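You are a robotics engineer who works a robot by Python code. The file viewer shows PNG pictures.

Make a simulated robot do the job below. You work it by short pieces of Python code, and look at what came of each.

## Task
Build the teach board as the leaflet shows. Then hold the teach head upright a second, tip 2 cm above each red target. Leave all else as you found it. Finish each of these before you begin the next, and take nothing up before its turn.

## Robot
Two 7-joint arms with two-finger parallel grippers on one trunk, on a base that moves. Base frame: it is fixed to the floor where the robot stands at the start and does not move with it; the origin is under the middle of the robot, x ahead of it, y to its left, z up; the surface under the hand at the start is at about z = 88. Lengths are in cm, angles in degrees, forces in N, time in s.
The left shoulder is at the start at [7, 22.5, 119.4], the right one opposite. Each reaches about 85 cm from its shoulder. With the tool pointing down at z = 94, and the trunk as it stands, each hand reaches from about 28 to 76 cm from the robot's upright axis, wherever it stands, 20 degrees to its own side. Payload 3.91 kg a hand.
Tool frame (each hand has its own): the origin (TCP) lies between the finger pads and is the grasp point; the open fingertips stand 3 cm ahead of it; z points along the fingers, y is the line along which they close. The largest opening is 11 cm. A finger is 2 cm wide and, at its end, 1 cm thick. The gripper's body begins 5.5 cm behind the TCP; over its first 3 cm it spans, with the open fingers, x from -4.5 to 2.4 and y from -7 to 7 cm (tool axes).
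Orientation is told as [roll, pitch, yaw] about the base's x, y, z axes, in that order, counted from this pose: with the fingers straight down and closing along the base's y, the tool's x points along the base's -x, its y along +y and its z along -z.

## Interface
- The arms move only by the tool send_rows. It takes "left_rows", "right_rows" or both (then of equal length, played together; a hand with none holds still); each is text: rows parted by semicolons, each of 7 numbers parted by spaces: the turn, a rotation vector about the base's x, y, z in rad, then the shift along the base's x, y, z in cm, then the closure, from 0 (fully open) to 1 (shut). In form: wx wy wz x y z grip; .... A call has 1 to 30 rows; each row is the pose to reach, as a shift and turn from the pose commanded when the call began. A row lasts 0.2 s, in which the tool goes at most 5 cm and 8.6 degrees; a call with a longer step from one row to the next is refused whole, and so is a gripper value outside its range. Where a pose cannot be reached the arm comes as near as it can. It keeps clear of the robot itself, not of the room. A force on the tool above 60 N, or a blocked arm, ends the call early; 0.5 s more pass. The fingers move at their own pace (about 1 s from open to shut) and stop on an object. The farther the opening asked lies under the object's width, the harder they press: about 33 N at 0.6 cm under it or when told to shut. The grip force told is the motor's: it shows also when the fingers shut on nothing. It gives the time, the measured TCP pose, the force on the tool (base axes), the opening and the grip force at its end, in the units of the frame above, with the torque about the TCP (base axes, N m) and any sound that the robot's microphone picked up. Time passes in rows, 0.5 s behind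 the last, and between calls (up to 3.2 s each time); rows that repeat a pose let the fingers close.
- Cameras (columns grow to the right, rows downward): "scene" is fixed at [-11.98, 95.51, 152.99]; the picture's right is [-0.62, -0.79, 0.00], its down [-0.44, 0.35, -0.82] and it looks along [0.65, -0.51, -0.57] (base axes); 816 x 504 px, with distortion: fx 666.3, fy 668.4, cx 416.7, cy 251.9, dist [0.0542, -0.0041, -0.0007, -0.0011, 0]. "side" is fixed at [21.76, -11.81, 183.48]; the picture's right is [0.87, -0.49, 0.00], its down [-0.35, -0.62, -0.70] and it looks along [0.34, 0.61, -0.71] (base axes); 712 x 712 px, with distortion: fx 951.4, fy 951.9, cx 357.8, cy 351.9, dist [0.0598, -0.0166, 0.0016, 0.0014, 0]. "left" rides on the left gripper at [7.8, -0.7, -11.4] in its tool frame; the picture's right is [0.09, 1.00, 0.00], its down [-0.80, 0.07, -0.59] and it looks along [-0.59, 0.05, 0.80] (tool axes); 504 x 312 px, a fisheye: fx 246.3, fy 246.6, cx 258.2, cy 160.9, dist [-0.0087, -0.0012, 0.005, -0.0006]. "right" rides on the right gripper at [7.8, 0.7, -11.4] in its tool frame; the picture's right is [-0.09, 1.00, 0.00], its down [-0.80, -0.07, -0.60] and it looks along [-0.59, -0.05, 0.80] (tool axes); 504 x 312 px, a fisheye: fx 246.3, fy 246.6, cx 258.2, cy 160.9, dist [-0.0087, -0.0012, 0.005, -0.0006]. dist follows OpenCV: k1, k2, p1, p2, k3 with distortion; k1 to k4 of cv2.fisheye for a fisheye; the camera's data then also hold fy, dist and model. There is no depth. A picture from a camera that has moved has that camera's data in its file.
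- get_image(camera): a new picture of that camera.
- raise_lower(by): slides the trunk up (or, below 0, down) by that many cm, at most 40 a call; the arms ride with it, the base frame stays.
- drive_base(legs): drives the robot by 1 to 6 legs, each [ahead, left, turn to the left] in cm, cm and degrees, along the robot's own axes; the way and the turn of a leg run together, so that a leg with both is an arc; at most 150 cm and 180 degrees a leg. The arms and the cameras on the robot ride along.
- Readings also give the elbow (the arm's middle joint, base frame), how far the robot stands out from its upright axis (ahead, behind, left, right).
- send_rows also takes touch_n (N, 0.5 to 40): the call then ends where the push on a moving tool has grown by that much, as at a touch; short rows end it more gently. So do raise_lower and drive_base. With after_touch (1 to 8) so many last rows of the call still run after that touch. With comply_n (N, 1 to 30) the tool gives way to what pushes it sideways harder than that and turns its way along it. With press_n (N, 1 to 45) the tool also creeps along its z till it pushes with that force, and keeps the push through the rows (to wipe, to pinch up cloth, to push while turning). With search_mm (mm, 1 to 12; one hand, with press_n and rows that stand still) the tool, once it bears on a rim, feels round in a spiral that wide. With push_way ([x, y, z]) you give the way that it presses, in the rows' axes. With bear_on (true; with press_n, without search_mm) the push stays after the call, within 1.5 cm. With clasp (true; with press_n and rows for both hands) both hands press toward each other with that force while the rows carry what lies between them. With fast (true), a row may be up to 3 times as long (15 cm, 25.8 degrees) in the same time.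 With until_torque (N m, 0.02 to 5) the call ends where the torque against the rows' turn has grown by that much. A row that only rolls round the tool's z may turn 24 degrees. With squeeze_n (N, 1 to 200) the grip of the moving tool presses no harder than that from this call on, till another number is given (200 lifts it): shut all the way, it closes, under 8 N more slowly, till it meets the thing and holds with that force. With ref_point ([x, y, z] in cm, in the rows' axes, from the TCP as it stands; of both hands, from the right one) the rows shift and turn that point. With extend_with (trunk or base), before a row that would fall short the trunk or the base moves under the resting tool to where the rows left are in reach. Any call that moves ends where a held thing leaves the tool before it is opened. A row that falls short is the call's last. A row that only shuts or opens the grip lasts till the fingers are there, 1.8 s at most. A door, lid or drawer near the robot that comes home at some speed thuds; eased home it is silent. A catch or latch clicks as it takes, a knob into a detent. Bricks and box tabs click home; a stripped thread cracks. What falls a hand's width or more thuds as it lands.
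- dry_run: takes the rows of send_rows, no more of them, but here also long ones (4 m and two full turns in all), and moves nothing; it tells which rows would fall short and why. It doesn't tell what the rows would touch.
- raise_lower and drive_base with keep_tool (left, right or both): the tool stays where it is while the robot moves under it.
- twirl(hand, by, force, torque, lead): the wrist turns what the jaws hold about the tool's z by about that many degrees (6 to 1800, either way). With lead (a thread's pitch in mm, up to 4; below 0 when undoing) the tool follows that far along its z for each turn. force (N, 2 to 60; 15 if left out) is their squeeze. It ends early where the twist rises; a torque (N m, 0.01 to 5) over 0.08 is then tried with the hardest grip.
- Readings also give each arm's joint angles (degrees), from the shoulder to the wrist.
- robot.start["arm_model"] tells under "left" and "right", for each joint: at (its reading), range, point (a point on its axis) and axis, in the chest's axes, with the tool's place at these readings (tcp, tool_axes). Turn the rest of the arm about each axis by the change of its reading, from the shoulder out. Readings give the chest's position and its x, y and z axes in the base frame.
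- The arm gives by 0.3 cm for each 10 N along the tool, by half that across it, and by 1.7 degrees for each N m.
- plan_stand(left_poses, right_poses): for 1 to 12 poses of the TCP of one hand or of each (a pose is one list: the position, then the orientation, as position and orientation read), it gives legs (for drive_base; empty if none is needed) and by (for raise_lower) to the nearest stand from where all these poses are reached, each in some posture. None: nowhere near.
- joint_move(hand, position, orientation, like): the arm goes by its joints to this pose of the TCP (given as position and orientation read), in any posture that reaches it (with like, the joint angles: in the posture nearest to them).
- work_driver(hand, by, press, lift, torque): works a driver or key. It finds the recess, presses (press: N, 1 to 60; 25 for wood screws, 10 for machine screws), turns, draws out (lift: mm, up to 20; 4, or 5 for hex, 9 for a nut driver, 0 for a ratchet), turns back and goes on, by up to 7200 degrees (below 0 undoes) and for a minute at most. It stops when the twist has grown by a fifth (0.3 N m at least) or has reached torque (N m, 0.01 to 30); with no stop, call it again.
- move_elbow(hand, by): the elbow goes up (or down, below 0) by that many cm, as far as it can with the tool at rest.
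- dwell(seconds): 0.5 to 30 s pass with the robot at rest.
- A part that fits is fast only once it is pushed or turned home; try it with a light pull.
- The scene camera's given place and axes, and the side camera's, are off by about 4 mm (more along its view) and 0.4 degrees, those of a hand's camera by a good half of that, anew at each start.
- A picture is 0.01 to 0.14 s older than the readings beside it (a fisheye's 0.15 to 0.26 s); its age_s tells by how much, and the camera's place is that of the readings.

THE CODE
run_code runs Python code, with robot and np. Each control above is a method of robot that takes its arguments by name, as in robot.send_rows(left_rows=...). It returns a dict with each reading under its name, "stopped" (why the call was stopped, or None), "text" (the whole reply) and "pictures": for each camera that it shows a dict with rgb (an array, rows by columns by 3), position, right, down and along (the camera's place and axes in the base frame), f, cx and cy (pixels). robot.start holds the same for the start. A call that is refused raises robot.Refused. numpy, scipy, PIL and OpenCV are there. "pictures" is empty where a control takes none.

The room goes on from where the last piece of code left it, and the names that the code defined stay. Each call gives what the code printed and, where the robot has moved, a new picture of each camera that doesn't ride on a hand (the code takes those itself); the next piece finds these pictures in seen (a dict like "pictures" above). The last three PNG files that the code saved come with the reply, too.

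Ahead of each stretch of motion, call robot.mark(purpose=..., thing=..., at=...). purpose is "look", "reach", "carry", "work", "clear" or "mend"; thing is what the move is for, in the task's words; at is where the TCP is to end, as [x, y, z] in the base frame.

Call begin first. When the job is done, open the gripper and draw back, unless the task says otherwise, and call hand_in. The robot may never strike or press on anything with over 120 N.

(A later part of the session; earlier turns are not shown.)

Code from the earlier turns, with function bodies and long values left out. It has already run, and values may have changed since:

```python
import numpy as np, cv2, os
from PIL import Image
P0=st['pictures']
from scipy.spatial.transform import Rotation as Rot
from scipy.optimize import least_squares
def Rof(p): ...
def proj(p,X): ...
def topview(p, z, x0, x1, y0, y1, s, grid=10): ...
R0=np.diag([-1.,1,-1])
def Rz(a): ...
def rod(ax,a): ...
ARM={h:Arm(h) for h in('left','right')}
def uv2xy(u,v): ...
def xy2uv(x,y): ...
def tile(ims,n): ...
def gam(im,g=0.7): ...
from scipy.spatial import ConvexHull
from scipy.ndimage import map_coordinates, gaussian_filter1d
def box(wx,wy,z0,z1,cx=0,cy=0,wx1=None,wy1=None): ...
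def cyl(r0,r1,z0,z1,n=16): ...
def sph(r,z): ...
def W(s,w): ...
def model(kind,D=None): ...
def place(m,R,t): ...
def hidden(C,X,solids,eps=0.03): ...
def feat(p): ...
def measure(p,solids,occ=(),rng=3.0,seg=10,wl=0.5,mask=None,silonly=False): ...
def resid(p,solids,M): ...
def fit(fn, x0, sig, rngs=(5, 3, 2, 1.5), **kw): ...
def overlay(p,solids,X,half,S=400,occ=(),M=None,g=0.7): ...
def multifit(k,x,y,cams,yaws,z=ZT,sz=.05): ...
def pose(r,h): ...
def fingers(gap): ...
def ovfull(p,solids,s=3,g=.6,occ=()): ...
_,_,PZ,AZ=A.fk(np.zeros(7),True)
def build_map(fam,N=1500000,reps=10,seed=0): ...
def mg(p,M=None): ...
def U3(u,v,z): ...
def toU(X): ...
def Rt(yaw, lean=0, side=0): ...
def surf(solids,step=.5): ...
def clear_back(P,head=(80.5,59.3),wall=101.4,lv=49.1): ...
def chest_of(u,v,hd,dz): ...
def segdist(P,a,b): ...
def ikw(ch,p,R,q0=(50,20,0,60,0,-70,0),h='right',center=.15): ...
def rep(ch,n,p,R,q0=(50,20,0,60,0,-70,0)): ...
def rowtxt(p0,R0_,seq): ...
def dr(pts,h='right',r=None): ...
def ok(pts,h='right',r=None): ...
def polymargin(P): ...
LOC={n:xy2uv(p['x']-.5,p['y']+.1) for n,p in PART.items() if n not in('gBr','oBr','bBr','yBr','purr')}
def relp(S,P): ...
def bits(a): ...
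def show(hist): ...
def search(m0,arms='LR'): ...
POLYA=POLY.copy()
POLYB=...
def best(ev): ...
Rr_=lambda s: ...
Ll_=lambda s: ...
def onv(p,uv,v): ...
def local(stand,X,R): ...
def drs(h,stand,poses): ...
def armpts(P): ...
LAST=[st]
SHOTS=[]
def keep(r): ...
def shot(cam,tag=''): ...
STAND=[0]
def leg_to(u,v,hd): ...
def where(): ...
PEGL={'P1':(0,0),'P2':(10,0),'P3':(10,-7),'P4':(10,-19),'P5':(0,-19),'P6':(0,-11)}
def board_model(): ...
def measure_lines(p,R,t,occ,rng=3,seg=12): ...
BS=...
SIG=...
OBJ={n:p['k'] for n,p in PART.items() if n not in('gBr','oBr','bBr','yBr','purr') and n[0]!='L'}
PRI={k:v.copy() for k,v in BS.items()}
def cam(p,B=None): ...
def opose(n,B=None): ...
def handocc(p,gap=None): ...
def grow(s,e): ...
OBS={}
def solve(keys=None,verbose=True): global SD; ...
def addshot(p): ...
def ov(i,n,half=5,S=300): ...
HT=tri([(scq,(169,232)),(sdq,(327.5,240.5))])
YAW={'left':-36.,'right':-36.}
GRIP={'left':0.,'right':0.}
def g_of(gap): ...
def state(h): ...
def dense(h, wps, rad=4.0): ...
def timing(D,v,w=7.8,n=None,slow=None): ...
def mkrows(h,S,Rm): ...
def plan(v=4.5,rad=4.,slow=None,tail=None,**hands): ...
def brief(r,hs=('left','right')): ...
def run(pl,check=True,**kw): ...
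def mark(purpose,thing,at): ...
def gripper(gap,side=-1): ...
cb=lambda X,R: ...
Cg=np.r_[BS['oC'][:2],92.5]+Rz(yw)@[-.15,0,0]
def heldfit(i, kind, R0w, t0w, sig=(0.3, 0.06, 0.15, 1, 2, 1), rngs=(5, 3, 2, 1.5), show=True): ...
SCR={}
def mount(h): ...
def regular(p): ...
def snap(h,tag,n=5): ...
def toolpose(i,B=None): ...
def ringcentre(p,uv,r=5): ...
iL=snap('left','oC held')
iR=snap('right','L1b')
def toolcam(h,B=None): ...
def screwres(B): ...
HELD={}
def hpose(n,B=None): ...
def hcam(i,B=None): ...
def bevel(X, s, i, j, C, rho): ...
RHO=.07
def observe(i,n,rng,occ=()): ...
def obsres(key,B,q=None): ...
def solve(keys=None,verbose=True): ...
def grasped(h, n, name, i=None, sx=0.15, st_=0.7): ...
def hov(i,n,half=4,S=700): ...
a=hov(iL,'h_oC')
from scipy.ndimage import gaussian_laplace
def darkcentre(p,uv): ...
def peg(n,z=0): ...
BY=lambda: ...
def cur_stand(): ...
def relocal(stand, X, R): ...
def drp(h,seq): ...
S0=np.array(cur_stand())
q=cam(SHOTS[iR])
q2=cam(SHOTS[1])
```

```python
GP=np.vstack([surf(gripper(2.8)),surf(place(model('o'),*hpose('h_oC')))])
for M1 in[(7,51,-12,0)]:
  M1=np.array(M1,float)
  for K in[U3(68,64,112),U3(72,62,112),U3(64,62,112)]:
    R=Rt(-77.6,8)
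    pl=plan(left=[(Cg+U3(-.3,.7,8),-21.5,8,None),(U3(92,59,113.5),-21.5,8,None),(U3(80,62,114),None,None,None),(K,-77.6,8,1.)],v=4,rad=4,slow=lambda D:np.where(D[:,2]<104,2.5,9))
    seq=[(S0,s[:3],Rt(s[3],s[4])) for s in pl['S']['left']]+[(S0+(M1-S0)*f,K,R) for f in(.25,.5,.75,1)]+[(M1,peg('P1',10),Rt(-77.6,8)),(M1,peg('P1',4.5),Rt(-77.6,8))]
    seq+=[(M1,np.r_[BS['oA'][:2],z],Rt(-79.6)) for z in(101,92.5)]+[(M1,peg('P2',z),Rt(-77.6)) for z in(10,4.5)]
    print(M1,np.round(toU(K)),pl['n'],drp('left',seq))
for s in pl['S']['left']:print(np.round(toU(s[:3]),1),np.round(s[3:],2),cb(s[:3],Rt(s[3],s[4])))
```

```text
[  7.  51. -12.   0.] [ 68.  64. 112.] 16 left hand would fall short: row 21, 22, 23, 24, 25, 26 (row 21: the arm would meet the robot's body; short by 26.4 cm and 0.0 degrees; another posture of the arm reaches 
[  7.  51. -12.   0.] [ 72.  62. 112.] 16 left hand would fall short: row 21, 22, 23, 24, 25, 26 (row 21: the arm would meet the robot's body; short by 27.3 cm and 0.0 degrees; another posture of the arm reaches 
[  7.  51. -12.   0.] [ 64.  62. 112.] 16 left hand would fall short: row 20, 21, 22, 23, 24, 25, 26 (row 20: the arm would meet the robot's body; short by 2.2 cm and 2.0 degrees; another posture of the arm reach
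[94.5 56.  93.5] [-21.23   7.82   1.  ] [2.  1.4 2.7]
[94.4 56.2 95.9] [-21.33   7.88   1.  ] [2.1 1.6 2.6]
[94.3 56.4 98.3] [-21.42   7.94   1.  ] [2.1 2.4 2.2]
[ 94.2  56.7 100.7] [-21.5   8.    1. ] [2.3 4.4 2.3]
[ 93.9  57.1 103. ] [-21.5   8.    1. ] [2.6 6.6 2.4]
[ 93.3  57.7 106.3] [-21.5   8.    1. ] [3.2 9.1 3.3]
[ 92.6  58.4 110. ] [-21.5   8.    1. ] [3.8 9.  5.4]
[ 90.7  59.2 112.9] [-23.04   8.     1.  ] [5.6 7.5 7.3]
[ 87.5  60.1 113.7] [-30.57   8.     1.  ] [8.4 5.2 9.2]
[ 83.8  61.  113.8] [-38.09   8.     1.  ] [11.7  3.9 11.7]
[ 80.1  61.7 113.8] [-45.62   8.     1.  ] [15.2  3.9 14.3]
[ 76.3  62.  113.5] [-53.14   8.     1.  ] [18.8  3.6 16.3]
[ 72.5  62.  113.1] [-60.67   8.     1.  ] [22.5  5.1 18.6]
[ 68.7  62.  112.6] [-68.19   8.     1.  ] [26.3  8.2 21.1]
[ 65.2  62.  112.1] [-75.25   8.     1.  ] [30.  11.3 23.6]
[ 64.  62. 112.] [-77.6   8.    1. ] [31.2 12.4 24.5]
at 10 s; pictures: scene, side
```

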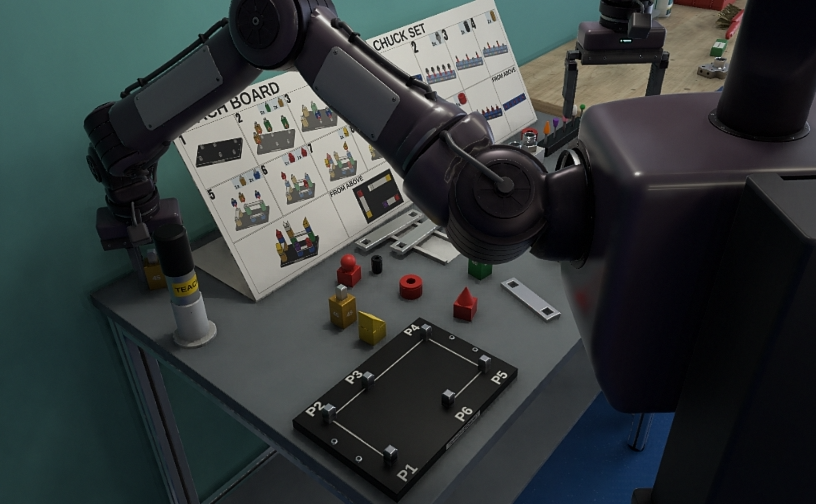

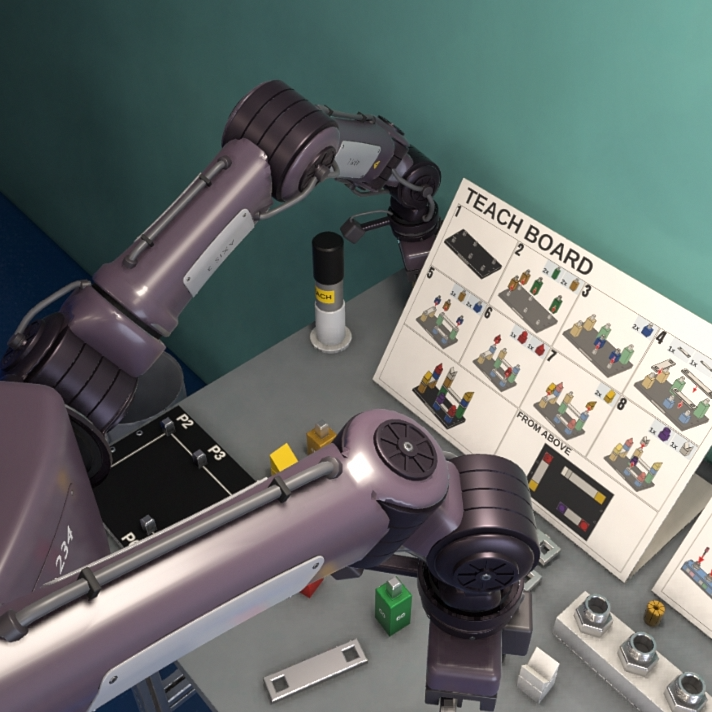

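```python
M1=np.array((7,51,-12,0),float);K=U3(68,63,112);R=Rt(-77.6,8)
Xr,Rr_=relocal(M1,np.r_[BS['gA'][:2],103.5],Rt(-85.7));yr=-85.7-(M1[2]-S0[2]);print(np.round(toU(Xr),1),yr)
pl=plan(left=[(Cg+U3(-.3,.7,8),-21.5,8,None),(U3(92,59,113.5),-21.5,8,None),(U3(80,62.5,114),None,None,None),(K,-77.6,8,1.)],right=[(Xr,yr,0,g_of(4.8))],v=4,rad=4,slow=lambda D:np.where((D[:,2]<104)&(D[:,1]>50),2.5,9))
def dr2(seqL,seqR):
    n=max(len(seqL),len(seqR));rows={}
    for h,seq in(('left',seqL),('right',seqR)):
        seq=list(seq)+[seq[-1]]*(n-len(seq));p0,Rr=pose(LAST[0],h);rows[h+'_rows']=rowtxt(p0,Rr,[relocal(s,X,R)+(GRIP[h],) for s,X,R in seq])
    return robot.dry_run(**rows)['text'][:300]
seq=[(S0,s[:3],Rt(s[3],s[4])) for s in pl['S']['left']]+[(S0+(M1-S0)*f,K,R) for f in(.25,.5,.75,1)]+[(M1,peg('P1',10),Rt(-77.6,8)),(M1,peg('P1',4.5),Rt(-77.6,8))]
seq+=[(M1,np.r_[BS['oA'][:2],z],Rt(-79.6)) for z in(101,92.5)]+[(M1,peg('P2',z),Rt(-77.6)) for z in(10,4.5)]
print(pl['n'],dr2(seq,[(S0,s[:3],Rt(s[3],s[4])) for s in pl['S']['right']]))
def basepath(L):
    x,y,h=LAST[0]['robot x, y, heading'];P=[];p=np.array([x,y,0.])
    for lg in L:
        for k in range(100):
            p=p+Rz(h+lg[2]/200)@[lg[0]/100,lg[1]/100,0];h+=lg[2]/100;P.append(toU(p)[:2])
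    P=np.array(P);return 'leg clearance %.1f, max u %.1f'%(np.hypot(38-P[:,0],np.maximum(np.abs(P[:,1]-59.5)-2,0)).min()-26.5,P[:,0].max())
print(basepath([leg_to(*M1[:3])]))
```

```text
[ 38.8 -15.8 103.5] -122.1
16 left hand would fall short: row 21, 22, 23, 24, 25, 26 (row 21: the arm would meet the robot's body; short by 27.2 cm and 0.0 degrees; another posture of the arm reaches the last pose; with extend_with the robot looks for a place from which the rows are in reach)
leg clearance 1.3, max u 16.7
at 10 s; pictures: scene, side
```

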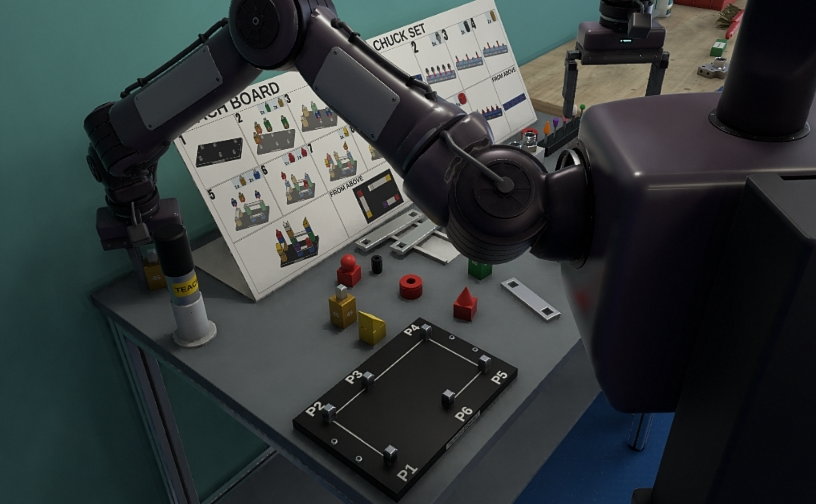

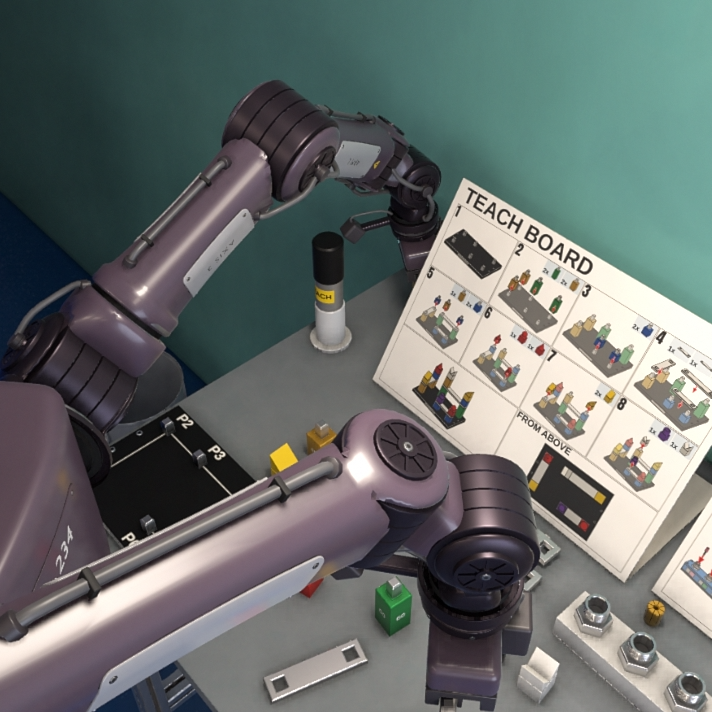

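```python
c0,Rc0=chest_of(*cur_stand())
def fromlocal(x,y,z,yaw,ln=0): return (S0,c0+Rc0@np.array([x,y,0.])+[0,0,z-c0[2]],Rc0@Rt(yaw,ln))
pre=[(S0,s[:3],Rt(s[3],s[4])) for s in pl['S']['left']]+[(S0+(M1-S0)*f,K,R) for f in(.25,.5,.75,1)]
for q in[(52,24,112),(48,24,110),(44,24,108),(40,26,104),(36,28,100),(50,30,110),(56,14,110),(60,10,100)]:
    print(q,drp('left',pre+[fromlocal(*q,-78,8)]))
for q in[(52,-24,112),(44,-24,108),(33,-15,99)]:
    print('R',q,drp('right',[fromlocal(50,-10,112,-90),fromlocal(57,-24,112,-200),fromlocal(57,-24,112,-282,8),fromlocal(*q,-282,8)]))
```

```text
(52, 24, 112) left hand would fall short: row 21 (row 21: the arm would meet the robot's body; short by 3.1 cm and 0.0 degrees; another posture of the arm reaches the last pose; with e
(48, 24, 110) left hand would fall short: row 21 (row 21: the arm would meet the robot's body; short by 7.5 cm and 0.0 degrees; another posture of the arm reaches the last pose; with e
(44, 24, 108) left hand would fall short: row 21 (row 21: the arm would meet the robot's body; short by 11.9 cm and 0.0 degrees; another posture of the arm reaches the last pose; with 
(40, 26, 104) left hand would fall short: row 21 (row 21: the arm would meet the robot's body; short by 16.9 cm and 0.0 degrees; another posture of the arm reaches the last pose; with 
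(36, 28, 100) left hand would fall short: row 21 (row 21: the arm would meet the robot's body; short by 22.0 cm and 0.0 degrees; another posture of the arm reaches the last pose; with 
(50, 30, 110) every row is in reach
(56, 14, 110) left hand would fall short: row 21 (row 21: the arm would meet the robot's body; short by 7.9 cm and 0.0 degrees; another posture of the arm reaches the last pose; with e
(60, 10, 100) left hand would fall short: row 21 (row 21: the arm would meet the robot's body; short by 14.9 cm and 0.0 degrees; another posture of the arm reaches the last pose; with 
R (52, -24, 112) right hand would fall short: row 2, 3, 4 (row 2: joint 3, 7 at its end (1 is at the shoulder); short by 11.7 cm and 184.0 degrees; another posture of the arm reaches the 
R (44, -24, 108) right hand would fall short: row 2, 3, 4 (row 2: joint 3, 7 at its end (1 is at the shoulder); short by 11.7 cm and 184.0 degrees; another posture of the arm reaches the 
R (33, -15, 99) right hand would fall short: row 2, 3, 4 (row 2: joint 3, 7 at its end (1 is at the shoulder); short by 11.7 cm and 184.0 degrees; another posture of the arm reaches the
at 10 s; pictures: scene, side
```

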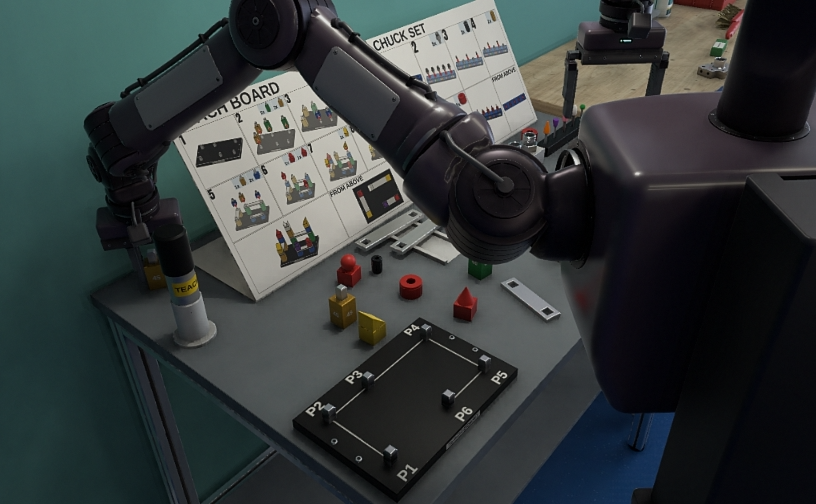

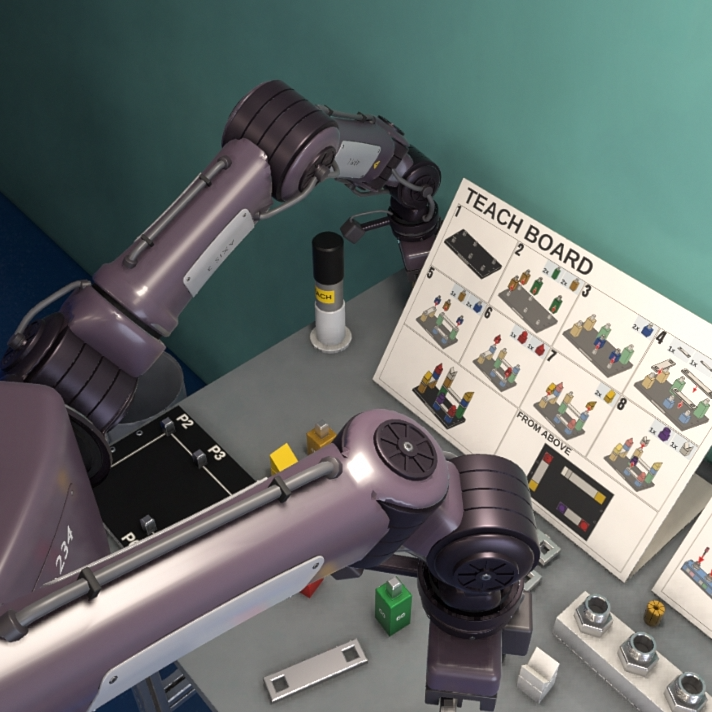

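```python
def follow(h,seq,q=None):
    q=np.array(LAST[0][h+'_joint angles']) if q is None else q;out=[];A=ARM[h];prev=None
    for s,X,R in seq:
        c,Rc=chest_of(*s);X=Rc.T@(X-c);R=Rc.T@R
        p0,Rq=A.fk(q);n=int(max(np.linalg.norm(X-p0)/3,np.linalg.norm(Rot.from_matrix(R@Rq.T).as_rotvec())/.12))+1;w=Rot.from_matrix(R@Rq.T).as_rotvec()
        for k in range(1,n+1):q,e=A.ik(p0+(X-p0)*k/n,Rot.from_rotvec(w*k/n).as_matrix()@Rq,q,it=14,margin=3,center=.05)
        pp,RR,P,_=A.fk(q,True);out.append((q,e,np.vstack([P[[1,3,4,5]],pp]),pp+RR@[9,0,-12]))
    return out
def pts(o): 
    P=o[2];return np.vstack([P[i]+np.linspace(0,1,15)[:,None]*(P[i+1]-P[i]) for i in range(4)]+[o[3][None]])
def gapof(a,b): return np.linalg.norm(pts(a)[:,None]-pts(b)[None],axis=2).min()
FL=follow('left',seq)
for o in FL[15:]:print(np.round(o[0]),round(o[1],2),np.round(o[2][1:]).tolist())
now=follow('right',[(S0,)+pose(LAST[0],'right')])[0];print('now',[round(gapof(o,now)) for o in FL[15:]])
for n,yw,z in[('gA',-85.7,103.5),('gB',-134,103.5),('gB',-134,101)]:
    o2=follow('right',[(M1,np.r_[BS[n][:2],z],Rt(yw))])[0];print(n,np.round(o2[0]),round(o2[1],2),np.round(o2[2][1:]).tolist(),[round(gapof(o,o2)) for o in FL[15:]])
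```

```text
[150.   9.  77. 115.  66.  51.  89.] 0.0 [[21.0, 29.0, 26.0], [9.0, 53.0, 16.0], [13.0, 57.0, 12.0], [15.0, 55.0, -7.0]]
[148.  -0.  96. 113.  67.  49. 102.] 0.0 [[23.0, 24.0, 25.0], [20.0, 51.0, 16.0], [26.0, 53.0, 12.0], [27.0, 51.0, -7.0]]
[147.  -6. 115. 106.  67.  47. 116.] 0.0 [[23.0, 21.0, 25.0], [32.0, 47.0, 16.0], [38.0, 47.0, 12.0], [39.0, 44.0, -7.0]]
[145.  -9. 132.  94.  67.  48. 129.] 0.0 [[25.0, 19.0, 24.0], [42.0, 40.0, 16.0], [48.0, 38.0, 12.0], [49.0, 35.0, -7.0]]
[138. -11. 144.  75.  72.  49. 145.] 0.0 [[28.0, 18.0, 21.0], [52.0, 31.0, 16.0], [56.0, 27.0, 12.0], [57.0, 24.0, -7.0]]
[152. -20. 144. 141.  61.  22.  99.] 7.86 [[21.0, 13.0, 25.0], [28.0, 31.0, 3.0], [31.0, 28.0, -3.0], [32.0, 20.0, -20.0]]
[138. -20. 144. 139.  63.  10.  95.] 7.87 [[27.0, 13.0, 20.0], [29.0, 31.0, -2.0], [31.0, 28.0, -8.0], [32.0, 20.0, -25.0]]
[108. -20. 144.  31.  81.  49. 169.] 7.16 [[34.0, 13.0, 7.0], [63.0, 12.0, 6.0], [63.0, 6.0, 1.0], [63.0, 6.0, -18.0]]
[108. -20. 144.  44.  65.  57. 169.] 12.17 [[34.0, 13.0, 7.0], [62.0, 16.0, 1.0], [65.0, 11.0, -5.0], [63.0, 15.0, -23.0]]
[137. -20. 144. 107.  67.  34. 125.] 7.95 [[27.0, 13.0, 20.0], [43.0, 31.0, 4.0], [47.0, 27.0, -2.0], [44.0, 22.0, -20.0]]
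[129. -20. 144. 107.  64.  26. 122.] 8.07 [[30.0, 13.0, 17.0], [44.0, 31.0, -1.0], [46.0, 28.0, -7.0], [44.0, 22.0, -25.0]]
now [34, 30, 27, 25, 21, 22, 18, 13, 13, 18, 16]
gA [ 129.   25. -132.   87.  -69.   36. -129.] 0.0 [[29.0, -34.0, 16.0], [51.0, -17.0, 9.0], [54.0, -19.0, 3.0], [54.0, -19.0, -16.0]] [45, 45, 45, 45, 35, 40, 40, 19, 24, 36, 37]
gB [ 146.   58. -143.  107.  -81.   25.  -98.] 0.0 [[17.0, -47.0, 13.0], [42.0, -33.0, 10.0], [44.0, -36.0, 3.0], [44.0, -36.0, -16.0]] [45, 45, 45, 45, 44, 43, 43, 38, 43, 43, 43]
gB [ 140.   61. -139.  107.  -81.   20.  -98.] 0.0 [[18.0, -48.0, 11.0], [42.0, -34.0, 8.0], [44.0, -36.0, 1.0], [44.0, -36.0, -18.0]] [45, 45, 45, 45, 44, 43, 43, 37, 43, 43, 43]
at 10 s; pictures: none, as the robot has not moved
```

```python
def build_map2(lo,hi,N=1500000,reps=6,seed=0):
    A=ARM['right'];rng=np.random.default_rng(seed);Mg=np.full((70,80,40),-1.);QQ=np.zeros((70,80,40,6))
    for rep in range(reps):
        q=rng.uniform(A.rng[:4,0],A.rng[:4,1],(N,4));q[:,2]=rng.uniform(lo,hi,N);q[:,0]=rng.uniform(40,170,N)
        R=Rot.identity(N);t=np.zeros((N,3))
        for i in range(4):
            Ri=Rot.from_rotvec(np.radians(q[:,i:i+1])*AZ[i]);t=R.apply(PZ[i]-Ri.apply(PZ[i]))+t;R=R*Ri
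        d=R.inv().apply([0,0,-1.]);q5=np.arctan(d[:,1]/d[:,2]);q6=np.arctan2(d[:,0],-d[:,2]/np.cos(q5))
        R5=Rot.from_rotvec(q5[:,None]*AZ[4]);w=R.apply(PZ[4]+R5.apply(PZ[5]-PZ[4]))+t
        Q=np.c_[q,np.degrees(q5),np.degrees(q6)];m=np.minimum(Q-A.rng[:6,0],A.rng[:6,1]-Q).min(1)
        ok=(m>0)&(Q[:,5]>-10);ix=np.round((w[ok]-[0,0,19]-[-50,-100,-70])/2).astype(int);m=m[ok]
        g=(ix>=0).all(1)&(ix<Mg.shape).all(1);np.maximum.at(Mg,tuple(ix[g].T),m[g])
    return Mg
MP=build_map2(20,147)
for zz in(-38,-28,-18,-8):
    ys=np.arange(4,-90,-4);print('%4d'%zz,' '.join('%3d'%-y for y in ys))
    for x in range(68,-1,-4): print('%4d'%x,' '.join(('%3d'%mg([x,y,zz],MP) if mg([x,y,zz],MP)>=0 else '  .') for y in ys))
```

```text
-38  -4   0   4   8  12  16  20  24  28  32  36  40  44  48  52  56  60  64  68  72  76  80  84  88
  68   .   .   .   .   .   .   .   .   .   .   .   .   .   .   .   .   .   .   .   .   .   .   .   .
  64   .   .   5   9  11  13  15  17  17  19  17  11   .   .   .   .   .   .   .   .   .   .   .   .
  60   1   3   1   .   .   0   4   7  10  15  19  21  19  15   0   .   .   .   .   .   .   .   .   .
  56   .   .   .   .   .   .   0   2   6  10  14  19  22  21  19  15   .   .   .   .   .   .   .   .
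  52   .   .   .   .   .   .   .   0   4   8  12  17  22  23  22  21  18   .   .   .   .   .   .   .
  48   .   .   .   .   .   .   .   .   1   6   9  14  20  24  24  23  21  16   .   .   .   .   .   .
  44   .   .   .   .   .   .   .   .   0   5   9  14  17  24  25  24  23  21  15   .   .   .   .   .
  40   .   .   .   .   .   .   .   .   .   3   9  13  18  21  24  24  25  23  20  11   .   .   .   .
  36   .   .   .   .   .   .   .   .   .   2   8  14  19  22  26  25  25  24  23  20   .   .   .   .
  32   .   .   .   .   .   .   .   .   .   3   8  14  20  23  26  27  26  26  25  22  14   .   .   .
  28   .   .   .   .   .   .   .   .   .   3   9  15  19  26  27  27  28  27  26  25  18   .   .   .
  24   .   .   .   .   .   .   .   .   .   .   9  16  20  25  27  28  28  28  27  25  22   4   .   .
  20   .   .   .   .   .   .   .   .   .   .   .  10  17  23  27  29  29  30  28  28  24  13   .   .
  16   .   .   .   .   .   .   .   .   .   .   .   4  13  21  27  30  31  31  30  30  28  23   .   .
  12   .   .   .   .   .   .   .   .   .   .   .   .  10  18  24  31  34  35  36  35  34  30  18   .
   8   .   .   .   .   .   .   .   .   .   .   .   .   9  16  24  32  37  40  40  39  37  37  29   .
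   4   .   .   .   .   .   .   .   .   .   .   .   .  10  17  26  31  40  41  42  41  40  39  30   .
   0   .   .   .   .   .   .   .   .   .   .   .   .  11  18  26  33  39  40  39  38  37  35  22   .
 -28  -4   0   4   8  12  16  20  24  28  32  36  40  44  48  52  56  60  64  68  72  76  80  84  88
  68   .   .   .   .   .   1   4   3   4   .   .   .   .   .   .   .   .   .   .   .   .   .   .   .
  64   .   2   6   7   4   6   9  12  15  16  15  13   8   .   .   .   .   .   .   .   .   .   .   .
  60   1   0   .   .   .   .   1   5   9  14  17  18  18  16  13   .   .   .   .   .   .   .   .   .
  56   .   .   .   .   .   .   .   2   6   9  12  18  21  20  19  17   4   .   .   .   .   .   .   .
  52   .   .   .   .   .   .   .   .   3   7  12  16  21  23  21  20  19  13   .   .   .   .   .   .
  48   .   .   .   .   .   .   .   .   0   4   9  14  19  22  23  24  23  21  14   .   .   .   .   .
  44   .   .   .   .   .   .   .   .   .   3   9  13  17  23  26  26  25  24  20   7   .   .   .   .
  40   .   .   .   .   .   .   .   .   .   3   8  12  17  22  27  27  27  27  24  21   2   .   .   .
  36   .   .   .   .   .   .   .   .   .   3   9  14  18  24  27  29  30  29  27  26  20   .   .   .
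  32   .   .   .   .   .   .   .   .   .   3   9  14  19  25  29  31  31  28  31  29  24  11   .   .
  28   .   .   .   .   .   .   .   .   .   1   6  11  15  22  29  32  33  34  33  32  31  22   .   .
  24   .   .   .   .   .   .   .   .   .   .   1   6  12  18  26  31  36  37  36  36  34  31  11   .
  20   .   .   .   .   .   .   .   .   .   .   .   2   8  14  21  28  35  39  38  39  37  35  25   .
  16   .   .   .   .   .   .   .   .   .   .   .   .   4  11  19  26  34  38  37  37  36  36  34   .
  12   .   .   .   .   .   .   .   .   .   .   .   .   2  10  17  24  32  36  36  36  34  32  30  22
   8   .   .   .   .   .   .   .   .   .   .   .   .   1   8  15  24  32  34  35  32  33  28  23  19
   4   .   .   .   .   .   .   .   .   .   .   .   .   2   9  16  24  32  33  32  31  27  24  11  13
   0   .   .   .   .   .   .   .   .   .   .   .   .   3  10  17  25  31  30  30  28  26  20   7   6
 -18  -4   0   4   8  12  16  20  24  28  32  36  40  44  48  52  56  60  64  68  72  76  80  84  88
  68   .   .   .   .   .   .   .   .   .   .   .   .   .   .   .   .   .   .   .   .   .   .   .   .
  64   .   .   1   4   5   6   9  10  11  12   9   9   2   .   .   .   .   .   .   .   .   .   .   .
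  60   .   .   .   .   .   0   2   6   9  13  15  15  15  12   8   .   .   .   .   .   .   .   .   .
  56   .   .   .   .   .   .   .   1   5  10  14  18  18  18  16  14   4   .   .   .   .   .   .   .
  52   .   .   .   .   .   .   .   .   2   7   9  16  20  21  21  21  18  10   .   .   .   .   .   .
  48   .   .   .   .   .   .   .   .   1   6   9  14  18  23  24  24  24  21  13   .   .   .   .   .
  44   .   .   .   .   .   .   .   .   .   3   7  13  17  22  26  27  26  26  24  13   .   .   .   .
  40   .   .   .   .   .   .   .   .   .   2   8  13  16  21  27  30  28  29  28  23  14   .   .   .
  36   .   .   .   .   .   .   .   .   .   1   7  12  18  22  27  32  33  33  30  30  25   7   .   .
  32   .   .   .   .   .   .   .   .   .   3   7  12  17  22  27  32  33  33  34  32  31  24   .   .
  28   .   .   .   .   .   .   .   .   .   .   3   8  13  18  26  31  33  32  32  32  32  31  16   .
  24   .   .   .   .   .   .   .   .   .   .   .   2   9  15  23  29  32  31  32  31  30  29  27   .
  20   .   .   .   .   .   .   .   .   .   .   .   .   6  12  19  26  32  32  30  29  28  25  24  15
  16   .   .   .   .   .   .   .   .   .   .   .   .   1   9  16  24  30  29  29  29  26  22  17  20
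  12   .   .   .   .   .   .   .   .   .   .   .   .   .   6  14  23  28  30  28  25  24  20  15  18
   8   .   .   .   .   .   .   .   .   .   .   .   .   .   5  13  21  28  28  25  24  22  17  14  12
   4   .   .   .   .   .   .   .   .   .   .   .   .   .   5  14  21  27  26  25  21  20  14   9   6
   0   .   .   .   .   .   .   .   .   .   .   .   .   .   7  15  22  27  25  22  20  16   9   3   .
  -8  -4   0   4   8  12  16  20  24  28  32  36  40  44  48  52  56  60  64  68  72  76  80  84  88
  68   .   .   .   .   .   .   .   .   .   .   .   .   .   .   .   .   .   .   .   .   .   .   .   .
  64   .   .   .   .   .   .   .   .   .   .   .   .   .   .   .   .   .   .   .   .   .   .   .   .
  60   .   .   .   .   0   2   4   5   8   9  10   9   7   2   .   .   .   .   .   .   .   .   .   .
  56   .   .   .   .   .   .   1   5   8  11  14  13  15  14   9   6   .   .   .   .   .   .   .   .
  52   .   .   .   .   .   .   .   2   4   9  12  16  18  19  17  18  12   1   .   .   .   .   .   .
  48   .   .   .   .   .   .   .   .   3   6  10  15  19  20  23  23  18  16   9   .   .   .   .   .
  44   .   .   .   .   .   .   .   .   1   3   9  13  17  22  25  25  26  24  20   9   .   .   .   .
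  40   .   .   .   .   .   .   .   .   .   2   7   9  16  19  25  25  27  26  27  21  13   .   .   .
  36   .   .   .   .   .   .   .   .   .   0   3   6  11  16  23  26  26  26  26  25  24   9   .   .
  32   .   .   .   .   .   .   .   .   .   .   0   4   9  15  21  25  26  24  24  23  23  21   .   .
  28   .   .   .   .   .   .   .   .   .   .   .   1   7  13  19  24  24  23  23  22  21  21  21   .
  24   .   .   .   .   .   .   .   .   .   .   .   .   5  12  19  24  24  24  23  20  17  16  20   .
  20   .   .   .   .   .   .   .   .   .   .   .   .   6  12  19  24  24  22  21  19  17  13  18   .
  16   .   .   .   .   .   .   .   .   .   .   .   0   6  13  19  24  24  22  20  19  15  10  20  12
  12   .   .   .   .   .   .   .   .   .   .   .   .   4  11  18  24  23  22  20  16  13   5  16   9
   8   .   .   .   .   .   .   .   .   .   .   .   .   3   9  18  23  22  19  18  16  10   3  12   3
   4   .   .   .   .   .   .   .   .   .   .   .   .   3  10  17  22  22  19  17  13   7   .   8   .
   0   .   .   .   .   .   .   .   .   .   .   .   .   4  11  18  22  19  16  13  10   5   .   .   .
at 10 s; pictures: none, as the robot has not moved
```

```python
POLYL=np.array([(64,16),(65,30),(63,43),(58,55),(52,62),(44,70),(32,78),(16,82),(4,80),(4,47),(14,46),(22,41),(30,35),(44,33),(52,29),(58,22)],float)
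SG=np.stack(np.meshgrid(np.arange(-10,17.1,1.),np.arange(-20,72,1.),np.arange(-60,60,2),indexing='ij'),-1).reshape(-1,3)
SG=SG[(np.hypot(38-SG[:,0],np.maximum(np.abs(SG[:,1]-59.5)-2,0))>28.3)&(np.hypot(38-SG[:,0],np.maximum(np.abs(SG[:,1]+39.5)-2,0))>28.3)]
for n in OBJ:LOC[n]=xy2uv(*BS[n][:2])
for n in PEGL:LOC[n]=toU(peg(n))[:2]
MGN={}
for n,P in LOC.items():
    POLY=POLYB if n[0] in 'PM' else POLYA;MGN[(n,'R')]=polymargin(relp(SG,P))
    POLY=POLYL;MGN[(n,'L')]=polymargin(relp(SG,P))
def search(m0,arms='LR'):
    B={k:bits(v>=m0) for k,v in MGN.items()}
    steps=[[('g','P3'),('g','P4'),('o','P1'),('o','P2')],[('b','P5'),('b','P6')],[('LM','M12'),('LL','M34'),('LS','M56')],[('o','P3'),('b','P2'),('b','P4')],[('cone','P2'),('ball','P5')],[('y','P1'),('y','P4')],[('pur','P6'),('V','P3')]]
    pool={'g':['gA','gB'],'o':['oA','oB'],'b':['bA','bB','bC','bD'],'y':['yA','yB']}
    S=[(1,B[(t,'L')],frozenset(),frozenset({(0,t)}),('|',(t,'L'))) for t in('P1','P2')]
    for si,stp in enumerate(steps):
        for _ in range(len(stp)-(si==0)):
            N={}
            for c,b,used,done,hist in S:
                for k,t in stp:
                    if (si,t) in done:continue
                    for n in pool.get(k,[k]):
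                        if n in used:continue
                        for h in arms:
                            cc,bb,hh=c,b,hist
                            if not B[(n,h)] or not B[(t,h)]:continue
                            for e in(n,t):
                                x=bb&B[(e,h)]
                                if x:bb=x
                                else:cc+=1;bb=B[(e,h)];hh=hh+('|',)
                                hh=hh+((e,h),)
                            d=N.setdefault((used|{n},done|{(si,t)}),{})
                            if bb not in d or d[bb][0]>cc:d[bb]=(cc,hh)
            S=[]
            for (u_,d_),dd in N.items():
                L=sorted([(v[0],-b.bit_count(),b,v[1]) for b,v in dd.items()],key=lambda z:z[:2]);keep_=[]
                for c,_,b,hh in L:
                    if c>L[0][0]:break
                    if not any(b&k==b for k in keep_): keep_.append(b);S.append((c,b,u_,d_,hh))
    return sorted(S,key=lambda s:(s[0],-s[1].bit_count()))
for m0 in(0,1,2,3):
    S=search(m0);print(m0,S[0][0])
    for s in S[:2]:show(s[4]);print()
```

```text
0 3
   [-10.  46. -60.] 4.2 P1/L gA/L P3/L gB/L P4/L oA/L P2/L
   [17. 30. -6.] 0.1 bC/R P5/R bD/R
   [11. 47. -2.] 0.1 P6/R LM/R M12/R LL/R M34/R LS/R M56/R bA/R P2/R bB/R P4/R oB/R P3/R cone/R P2/R ball/R P5/R yA/R P1/R yB/R P4/R pur/R P6/R V/R P3/R

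1 4
   [ -4.   1. -34.] 1.8 P1/L gA/L P3/L oB/L P2/L
   [ -8. -13. -38.] 2.1 gB/L P4/L bB/L P5/L bC/L
   [  7.  -9. -18.] 4.1 P6/L LM/L M12/L LL/L M34/L LS/L M56/L oA/L P3/L bD/R
   [ 9. 48.  0.] 1.8 P2/R bA/R P4/R cone/R P2/R ball/R P5/R yA/R P1/R yB/R P4/R pur/R P6/R V/R P3/R

2 6
   [-10.  46. -60.] 4.2 P1/L gA/L P3/L gB/L P4/L oA/L P2/L
   [-10. -17. -36.] 3.3 bB/L P5/L bC/L
   [ -3.  22. -48.] 2.1 P6/L LM/L M12/L LL/L M34/L LS/L M56/L bA/L P2/L
   [ -1. -16. -38.] 2.9 bD/L P4/L oB/L
   [ -8.  28. -52.] 2.4 P3/L cone/L P2/L ball/L P5/L yA/L P1/L yB/L P4/L V/L P3/L
   [11. 42.  2.] 7.5 pur/R P6/R

   [-10.  46. -60.] 4.2 P1/L gA/L P3/L gB/L P4/L oA/L P2/L
   [-10. -17. -36.] 3.3 bB/L P5/L bC/L
   [ -3.  22. -48.] 2.1 P6/L LM/L M12/L LL/L M34/L LS/L M56/L bA/L P2/L
   [ -1. -16. -38.] 2.9 bD/L P4/L oB/L
   [ -8.  28. -52.] 2.4 P3/L cone/L P2/L ball/L P5/L yA/L P1/L yB/L P4/L V/L P3/L
   [ -3.  -9. -30.] 6.9 pur/L P6/L

3 6
   [-10.  46. -60.] 4.2 P1/L gA/L P3/L gB/L P4/L oA/L P2/L
   [-10. -17. -36.] 3.3 bB/L P5/L bC/L
   [  7.  -9. -18.] 4.1 P6/L LM/L M12/L LL/L M34/L LS/L M56/L bD/R
   [10. 41.  2.] 4.4 P4/R oB/R P3/R bA/R
   [ 6. 32. 32.] 6.8 P2/R cone/R P2/R ball/R P5/R yA/R P1/R
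   [ -4.  -2. -34.] 5.0 yB/L P4/L pur/L P6/L V/L P3/L

   [-10.  46. -60.] 4.2 P1/L gA/L P3/L gB/L P4/L oA/L P2/L
   [-10. -17. -36.] 3.3 bB/L P5/L bC/L
   [  7.  -9. -18.] 4.1 P6/L LM/L M12/L LL/L M34/L LS/L M56/L bD/R
   [10. 41.  2.] 4.4 P4/R oB/R P3/R bA/R
   [ 6. 32. 32.] 6.8 P2/R cone/R P2/R ball/R P5/R yA/R P1/R
   [10. 44. -2.] 4.6 yB/R P4/R pur/R P6/R V/R P3/R
at 10 s; pictures: none, as the robot has not moved
```

```python
def best(ev,cond=None):
    m=np.min([MGN[e] for e in ev],0)
    if cond is not None:m=np.where(cond,m,-99)
    i=m.argmax();print(SG[i],round(m[i],1),{a:round(float(MGN[(a,b)][i]),1) for a,b in ev})
for umin in(-10,-6,-3,0,3):best(Ll_('P1 P2 P3 P4 gA gB oA'),SG[:,0]>=umin)
print('oB')
for umin in(-10,-4):best(Ll_('P1 P2 P3 P4 gA gB oB'),SG[:,0]>=umin)
print('+bA');best(Ll_('P1 P2 P3 P4 gA gB oA bA P6'))
best(Rr_('bC bD P5'));best(Rr_('bC bD P4'))
best(Rr_('P6 LM LL LS M12 M34 M56 oB P3 bA P2'))
best(Rr_('P6 LM LL LS M12 M34 M56'))
best(Rr_('bB P4 P2 cone ball P5 yA yB P1 pur V P6 P3'))
best(Rr_('oB bA bB P4 P2 cone ball P5 yA yB P1 pur V P6 P3'))
best(Ll_('head P2 P5'));best(Rr_('head P2 P5'))
```

```text
[-10.  46. -60.] 4.2 {'P1': 6.2, 'P2': 15.9, 'P3': 15.9, 'P4': 16.9, 'gA': 6.9, 'gB': 4.2, 'oA': 7.2}
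[ -6.  51. -60.] 1.8 {'P1': 1.9, 'P2': 11.9, 'P3': 12.1, 'P4': 11.5, 'gA': 6.5, 'gB': 1.8, 'oA': 9.7}
[ -3.  55. -60.] -1.0 {'P1': -1.0, 'P2': 9.0, 'P3': 9.5, 'P4': 7.2, 'gA': 5.3, 'gB': -0.4, 'oA': 11.6}
[  1.  -8. -28.] -2.0 {'P1': 1.2, 'P2': -1.9, 'P3': 4.1, 'P4': 13.0, 'gA': 16.6, 'gB': -2.0, 'oA': 1.4}
[  3. -11. -24.] -2.5 {'P1': 0.4, 'P2': -2.4, 'P3': 3.1, 'P4': 12.5, 'gA': 16.3, 'gB': -2.5, 'oA': 0.6}
oB
[ -7.   3. -38.] -0.1 {'P1': 0.5, 'P2': 0.4, 'P3': 6.2, 'P4': 13.5, 'gA': 15.5, 'gB': -0.1, 'oB': 0.6}
[ -4.  -2. -34.] -0.9 {'P1': 0.4, 'P2': -0.9, 'P3': 5.1, 'P4': 13.1, 'gA': 16.9, 'gB': -0.7, 'oB': 3.5}
+bA
[-10.  35. -60.] 1.3 {'P1': 1.3, 'P2': 6.3, 'P3': 12.4, 'P4': 16.0, 'gA': 12.6, 'gB': 1.7, 'oA': 7.9, 'bA': 2.0, 'P6': 6.2}
Traceback (most recent call last):
  File "code43", line 10, in <module>
    best(Rr_('bC bD P5'));best(Rr_('bC bD P4'))
         ~~~^^^^^^^^^^^^
TypeError: 'numpy.ndarray' object is not callable
at 10 s; pictures: none, as the robot has not moved
```

```python
RR=lambda s:[(n,'R') for n in s.split()];LL=lambda s:[(n,'L') for n in s.split()]
best(RR('bC bD P5'));best(RR('bC bD P4'))
best(RR('P6 LM LL LS M12 M34 M56 oB P3 bA P2'))
best(RR('P6 LM LL LS M12 M34 M56'))
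best(RR('P6 LM LL LS M12 M34 M56 oA P3'))
best(RR('bB P4 P2 cone ball P5 yA yB P1 pur V P6 P3'))
best(RR('oB bA bB P4 P2 cone ball P5 yA yB P1 pur V P6 P3'))
best(LL('head P2 P5'));best(RR('head P2 P5'))
print('wider headings')
SG0,MGN0=SG,MGN
SG=np.stack(np.meshgrid(np.arange(-16,17.1,1.),np.arange(-20,80,1.),np.arange(-90,-20,2),indexing='ij'),-1).reshape(-1,3);POLY=POLYL
MGN={(n,'L'):polymargin(relp(SG,P)) for n,P in LOC.items()}
for umin in(-16,-10,-6,-2):best(LL('P1 P2 P3 P4 gA gB oA'),SG[:,0]>=umin)
best(LL('P1 P2 P3 P4 gA gB oA bA P6 P5'))
best(LL('P1 P2 P3 P4 gA gB oA bA bB P6 P5'))
best(LL('P1 P2 P3 P4 gA gB oA bA bB P6 P5 LS LM LL'))
SG,MGN=SG0,MGN0
```

```text
[17. 30. -6.] 0.1 {'bC': 0.1, 'bD': 0.5, 'P5': 0.2}
[15. 29. -4.] -0.1 {'bC': -0.1, 'bD': 0.1, 'P4': 0.1}
[11. 45.  2.] 1.3 {'P6': 7.7, 'LM': 6.6, 'LL': 1.8, 'LS': 3.0, 'M12': 1.4, 'M34': 13.7, 'M56': 7.6, 'oB': 1.7, 'P3': 8.4, 'bA': 1.3, 'P2': 1.6}
[ 1. 26. 34.] 2.9 {'P6': 14.0, 'LM': 8.3, 'LL': 3.0, 'LS': 3.0, 'M12': 2.9, 'M34': 10.0, 'M56': 17.6}
[ 4. 34. 22.] 2.7 {'P6': 14.6, 'LM': 8.0, 'LL': 2.7, 'LS': 2.7, 'M12': 3.1, 'M34': 13.9, 'M56': 14.1, 'oA': 4.2, 'P3': 8.1}
[ 9. 48. -2.] 1.3 {'bB': 2.1, 'P4': 17.0, 'P2': 1.7, 'cone': 14.4, 'ball': 1.4, 'P5': 8.3, 'yA': 9.7, 'yB': 3.7, 'P1': 1.3, 'pur': 1.5, 'V': 8.5, 'P6': 9.6, 'P3': 7.5}
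[ 9. 46.  0.] 0.2 {'oB': 0.2, 'bA': 4.5, 'bB': 0.2, 'P4': 16.7, 'P2': 1.2, 'cone': 14.0, 'ball': 1.8, 'P5': 8.4, 'yA': 9.6, 'yB': 3.0, 'P1': 0.5, 'pur': 3.1, 'V': 9.9, 'P6': 9.6, 'P3': 7.0}
[ -3.  48. -60.] 0.2 {'head': 0.3, 'P2': 8.8, 'P5': 0.2}
[17. 23. 58.] 0.2 {'head': 0.2, 'P2': 14.4, 'P5': 0.9}
wider headings
[-11.  46. -64.] 6.3 {'P1': 7.6, 'P2': 12.0, 'P3': 16.2, 'P4': 17.6, 'gA': 7.7, 'gB': 6.3, 'oA': 6.6}
[-10.  47. -66.] 6.2 {'P1': 6.2, 'P2': 10.3, 'P3': 14.9, 'P4': 16.6, 'gA': 8.7, 'gB': 6.3, 'oA': 7.7}
[ -6.  47. -68.] 2.9 {'P1': 2.9, 'P2': 6.6, 'P3': 10.8, 'P4': 12.5, 'gA': 12.5, 'gB': 3.2, 'oA': 12.0}
[ -2.  46. -68.] -0.8 {'P1': -0.6, 'P2': 4.2, 'P3': 7.0, 'P4': 8.4, 'gA': 11.9, 'gB': -0.8, 'oA': 16.2}
[-13.  27. -54.] 2.5 {'P1': 2.6, 'P2': 8.5, 'P3': 13.1, 'P4': 16.5, 'gA': 11.0, 'gB': 2.5, 'oA': 3.6, 'bA': 2.7, 'P6': 11.5, 'P5': 10.0}
[-13.  20. -50.] 1.6 {'P1': 1.7, 'P2': 5.8, 'P3': 10.3, 'P4': 15.2, 'gA': 11.6, 'gB': 2.0, 'oA': 2.1, 'bA': 5.3, 'bB': 1.6, 'P6': 10.1, 'P5': 11.5}
[ -5.   3. -38.] -1.7 {'P1': -1.1, 'P2': 1.3, 'P3': 7.5, 'P4': 15.1, 'gA': 17.5, 'gB': -1.6, 'oA': 2.8, 'bA': 5.5, 'bB': -1.7, 'P6': 5.7, 'P5': 10.6, 'LS': 8.5, 'LM': 3.8, 'LL': -1.3}
at 10 s; pictures: none, as the robot has not moved
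```

```python
pl=plan(left=[(Cg+U3(-.3,.7,8),-21.5,8,None),(U3(91.5,59.5,113.5),-21.5,8,1.)],v=4,rad=4,slow=lambda D:np.where(D[:,2]<104,2.5,9))
for N1 in[(-9.5,46,-64,0),(-8,46,-66,0)]:
    N1=np.array(N1,float);s=pl['S']['left'][-1]
    seq=[(S0,s[:3],Rt(s[3],s[4])),(N1,peg('P1',10),Rt(-77.6,8)),(N1,peg('P1',4.5),Rt(-77.6,8)),(N1,peg('P1',12),Rt(-77.6,8))]
    for n,yw,P,py,zg in[('oA',-79.6,'P2',-77.6,92.5),('gA',-85.7,'P3',-77.6,93.5),('gB',-134,'P4',-77.6,93.5)]:
        seq+=[(N1,np.r_[BS[n][:2],z],Rt(yw)) for z in(103,zg,104)]+[(N1,peg(P,z),Rt(py)) for z in(13,4.5,13)]
    print(N1,drp('left',seq[:13]),drp('left',seq[:2]+seq[12:]))
    for o in follow('left',seq):print(np.round(o[0]).astype(int),round(o[1],2),end=' | ')
    print()
N1=np.array((-9.5,46,-64,0),float);L=leg_to(*N1[:3]);print(L,basepath([L]))
# the hand's clearance while it rides along
s=pl['S']['left'][-1];x,y,h=LAST[0]['robot x, y, heading'];b=np.array([x,y,0.]);loc=Rz(-h)@(s[:3]-b);h0=h
for k in range(20):
    b=b+Rz(h+L[2]/40)@[L[0]/20,L[1]/20,0];h+=L[2]/20;X=b+Rz(h)@loc
    if k%2==0:print(np.round(toU(X),1),cb(X,Rt(s[3]+h-h0,8)))
```

```text
[ -9.5  46.  -64.    0. ] every row is in reach every row is in reach
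[160  31 115  74  29  63 152] 0.0 | [140  21  81 129  58  28  85] 0.0 | [136  28  89 128  55  18  84] 0.0 | [139  19  78 128  62  30  86] 0.0 | [135  27 112  78  52  48 129] 0.0 | [123  32 120  77  46  37 126] 0.0 | [137  27 112  78  51  50 128] 0.0 | [137  22  88 109  57  34 101] 0.0 | [130  30  98 109  51  23 100] 0.0 | [136  22  87 109  58  34 102] 0.0 | [131   6 131  80  51  47 149] 0.0 | [120   7 133  80  47  37 147] 0.0 | [132   6 130  80  52  48 149] 0.0 | [135  13  95 112  56  34 110] 0.0 | [127  20 105 111  51  23 109] 0.0 | [135  13  95 112  56  34 110] 0.0 | [127 -14 137  77  63  42 129] 0.0 | [115 -16 135  77  58  32 127] 0.0 | [126 -15 134  76  67  42 132] 0.0 | [134   3 109 110  54  35 128] 0.0 | [125   8 116 109  50  24 127] 0.0 | [134   2 108 110  55  35 128] 0.0 | 
[ -8.  46. -66.   0.] every row is in reach every row is in reach
[160  31 115  74  29  63 152] 0.0 | [140  23  77 131  59  27  81] 0.0 | [137  31  86 130  56  18  80] 0.0 | [139  21  74 131  63  30  83] 0.0 | [136  26 108  83  53  45 127] 0.0 | [124  32 117  82  47  34 124] 0.0 | [138  26 108  83  52  47 127] 0.0 | [137  22  84 112  57  33  99] 0.0 | [131  31  95 112  51  22  97] 0.0 | [136  23  84 112  58  33  99] 0.0 | [132   4 128  85  52  45 148] 0.0 | [121   6 131  85  48  34 146] 0.0 | [133   4 128  85  53  46 148] 0.0 | [136  13  92 115  56  33 107] 0.0 | [128  21 102 115  51  21 106] 0.0 | [135  13  92 115  57  33 108] 0.0 | [128 -16 136  82  62  41 128] 0.0 | [117 -17 135  82  57  30 126] 0.0 | [128 -16 134  81  65  41 130] 0.0 | [135   2 106 114  54  34 126] 0.0 | [126   8 114 113  50  22 125] 0.0 | [135   2 106 114  55  34 126] 0.0 | 
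[-21.73, -17.08, -15.6] leg clearance 2.9, max u 16.4
[ 90.4  58.7 113.5] [6.  7.6 7. ]
[ 88.3  57.2 113.5] [8.  6.1 6.2]
[ 86.1  55.8 113.5] [10.1  5.3  6. ]
[ 83.8  54.5 113.5] [12.3  4.6  6.8]
[ 81.6  53.1 113.5] [14.5  4.6  7.6]
[ 79.2  51.9 113.5] [16.7  5.3  9. ]
[ 76.9  50.7 113.5] [19.   6.7 10.7]
[ 74.5  49.6 113.5] [21.3  8.5 12.7]
[ 72.1  48.6 113.5] [23.6 10.4 14.8]
[ 69.7  47.6 113.5] [25.9 12.5 16.9]
at 10 s; pictures: scene, side
```

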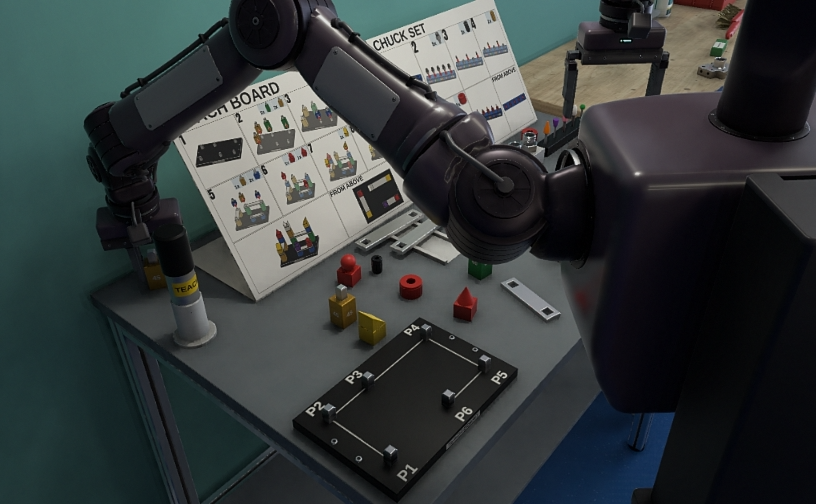

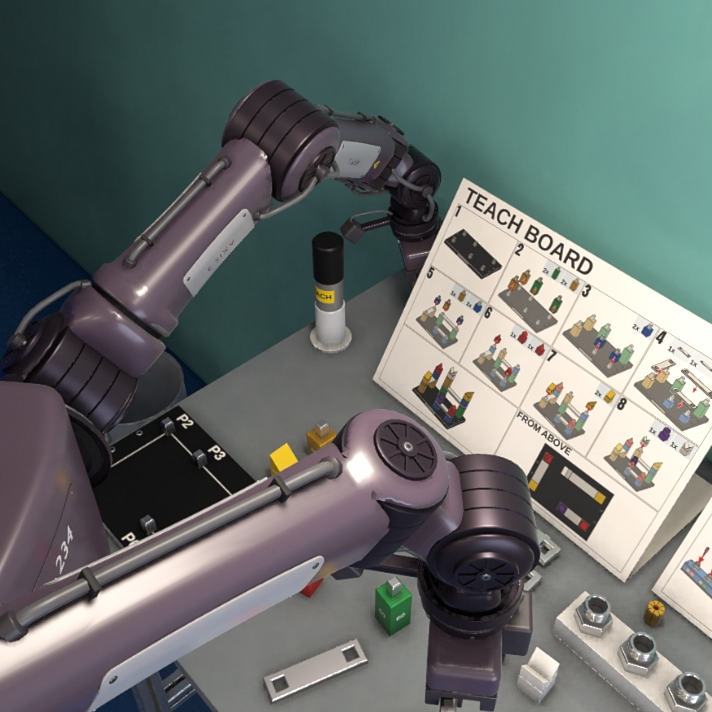

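```python
def tcp_for(hn,X,yaw):
    # TCP place and lean for which the held part stands upright with its bottom centre at X
    x,z,tl,y,yw=BS[hn];return np.asarray(X)-Rt(yaw,tl)@np.array([x,y,z]),tl
H1,ln=tcp_for('h_oC',peg('P1',5.8),BY()-90)
mark('carry','ochre post 45 to peg P1',H1)
r=run(pl)
r=keep(robot.drive_base(legs=[leg_to(*N1[:3])]));STAND[0]+=1;brief(r);print(where())
YAW['left']=state('left')[0][3];YAW['right']=state('right')[0][3]
if r['stopped'] is None:
    iA=snap('left','N1')
    pl=plan(left=[(H1+[0,0,4],BY()-90,ln,1.),(H1,BY()-90,ln,1.)],rad=4)
    r=run(pl);i=snap('left','P1 hover')
    Image.fromarray(np.vstack([ovfull(cam(SHOTS[j]),place(board_model(),*opose('board')),2.5,.7,occ=handocc(SHOTS[j])) for j in(iA,i)])).save('a.png')
```

```text
t 12.5 stopped: None {"left joints allow a turn about the tool's z of": [360.0, -50.0]}
  left [76.67, 77.8, 113.23] [-0.1, -8.1, -21.5] F [0.3, -0.8, -1.5] T [0.0, 0.02, 0.01] gap 2.79 33.4 q [158, 30, 111, 73, 38, 61, 158]
t 15.0 stopped: None {}
  left [57.05, 60.97, 113.37] [-0.2, -8.1, -37.3] F [-0.6, -0.4, -1.3] T [0.03, 0.0, -0.03] gap 2.79 33.3 q [158, 30, 111, 73, 38, 61, 158]
  right [8.79, 8.36, 115.58] [-0.1, 0.1, -51.7] F [1.3, -0.7, 0.2] T [0.0, 0.01, 0.0] gap 11.01 0.1 q [157, 1, -133, 97, -40, 62, -172]
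(array([-9.5, 46.2]), -64.2)
t 17.3 stopped: None {"left joints allow a turn about the tool's z of": [260.0, -90.0]}
  left [28.95, 67.36, 99.7] [-0.1, -7.8, -77.7] F [-0.3, -0.6, -0.6] T [0.01, 0.03, -0.04] gap 2.76 32.9 q [146, 20, 81, 130, 53, 30, 82]
at 17 s; pictures: scene, side, a.png
```

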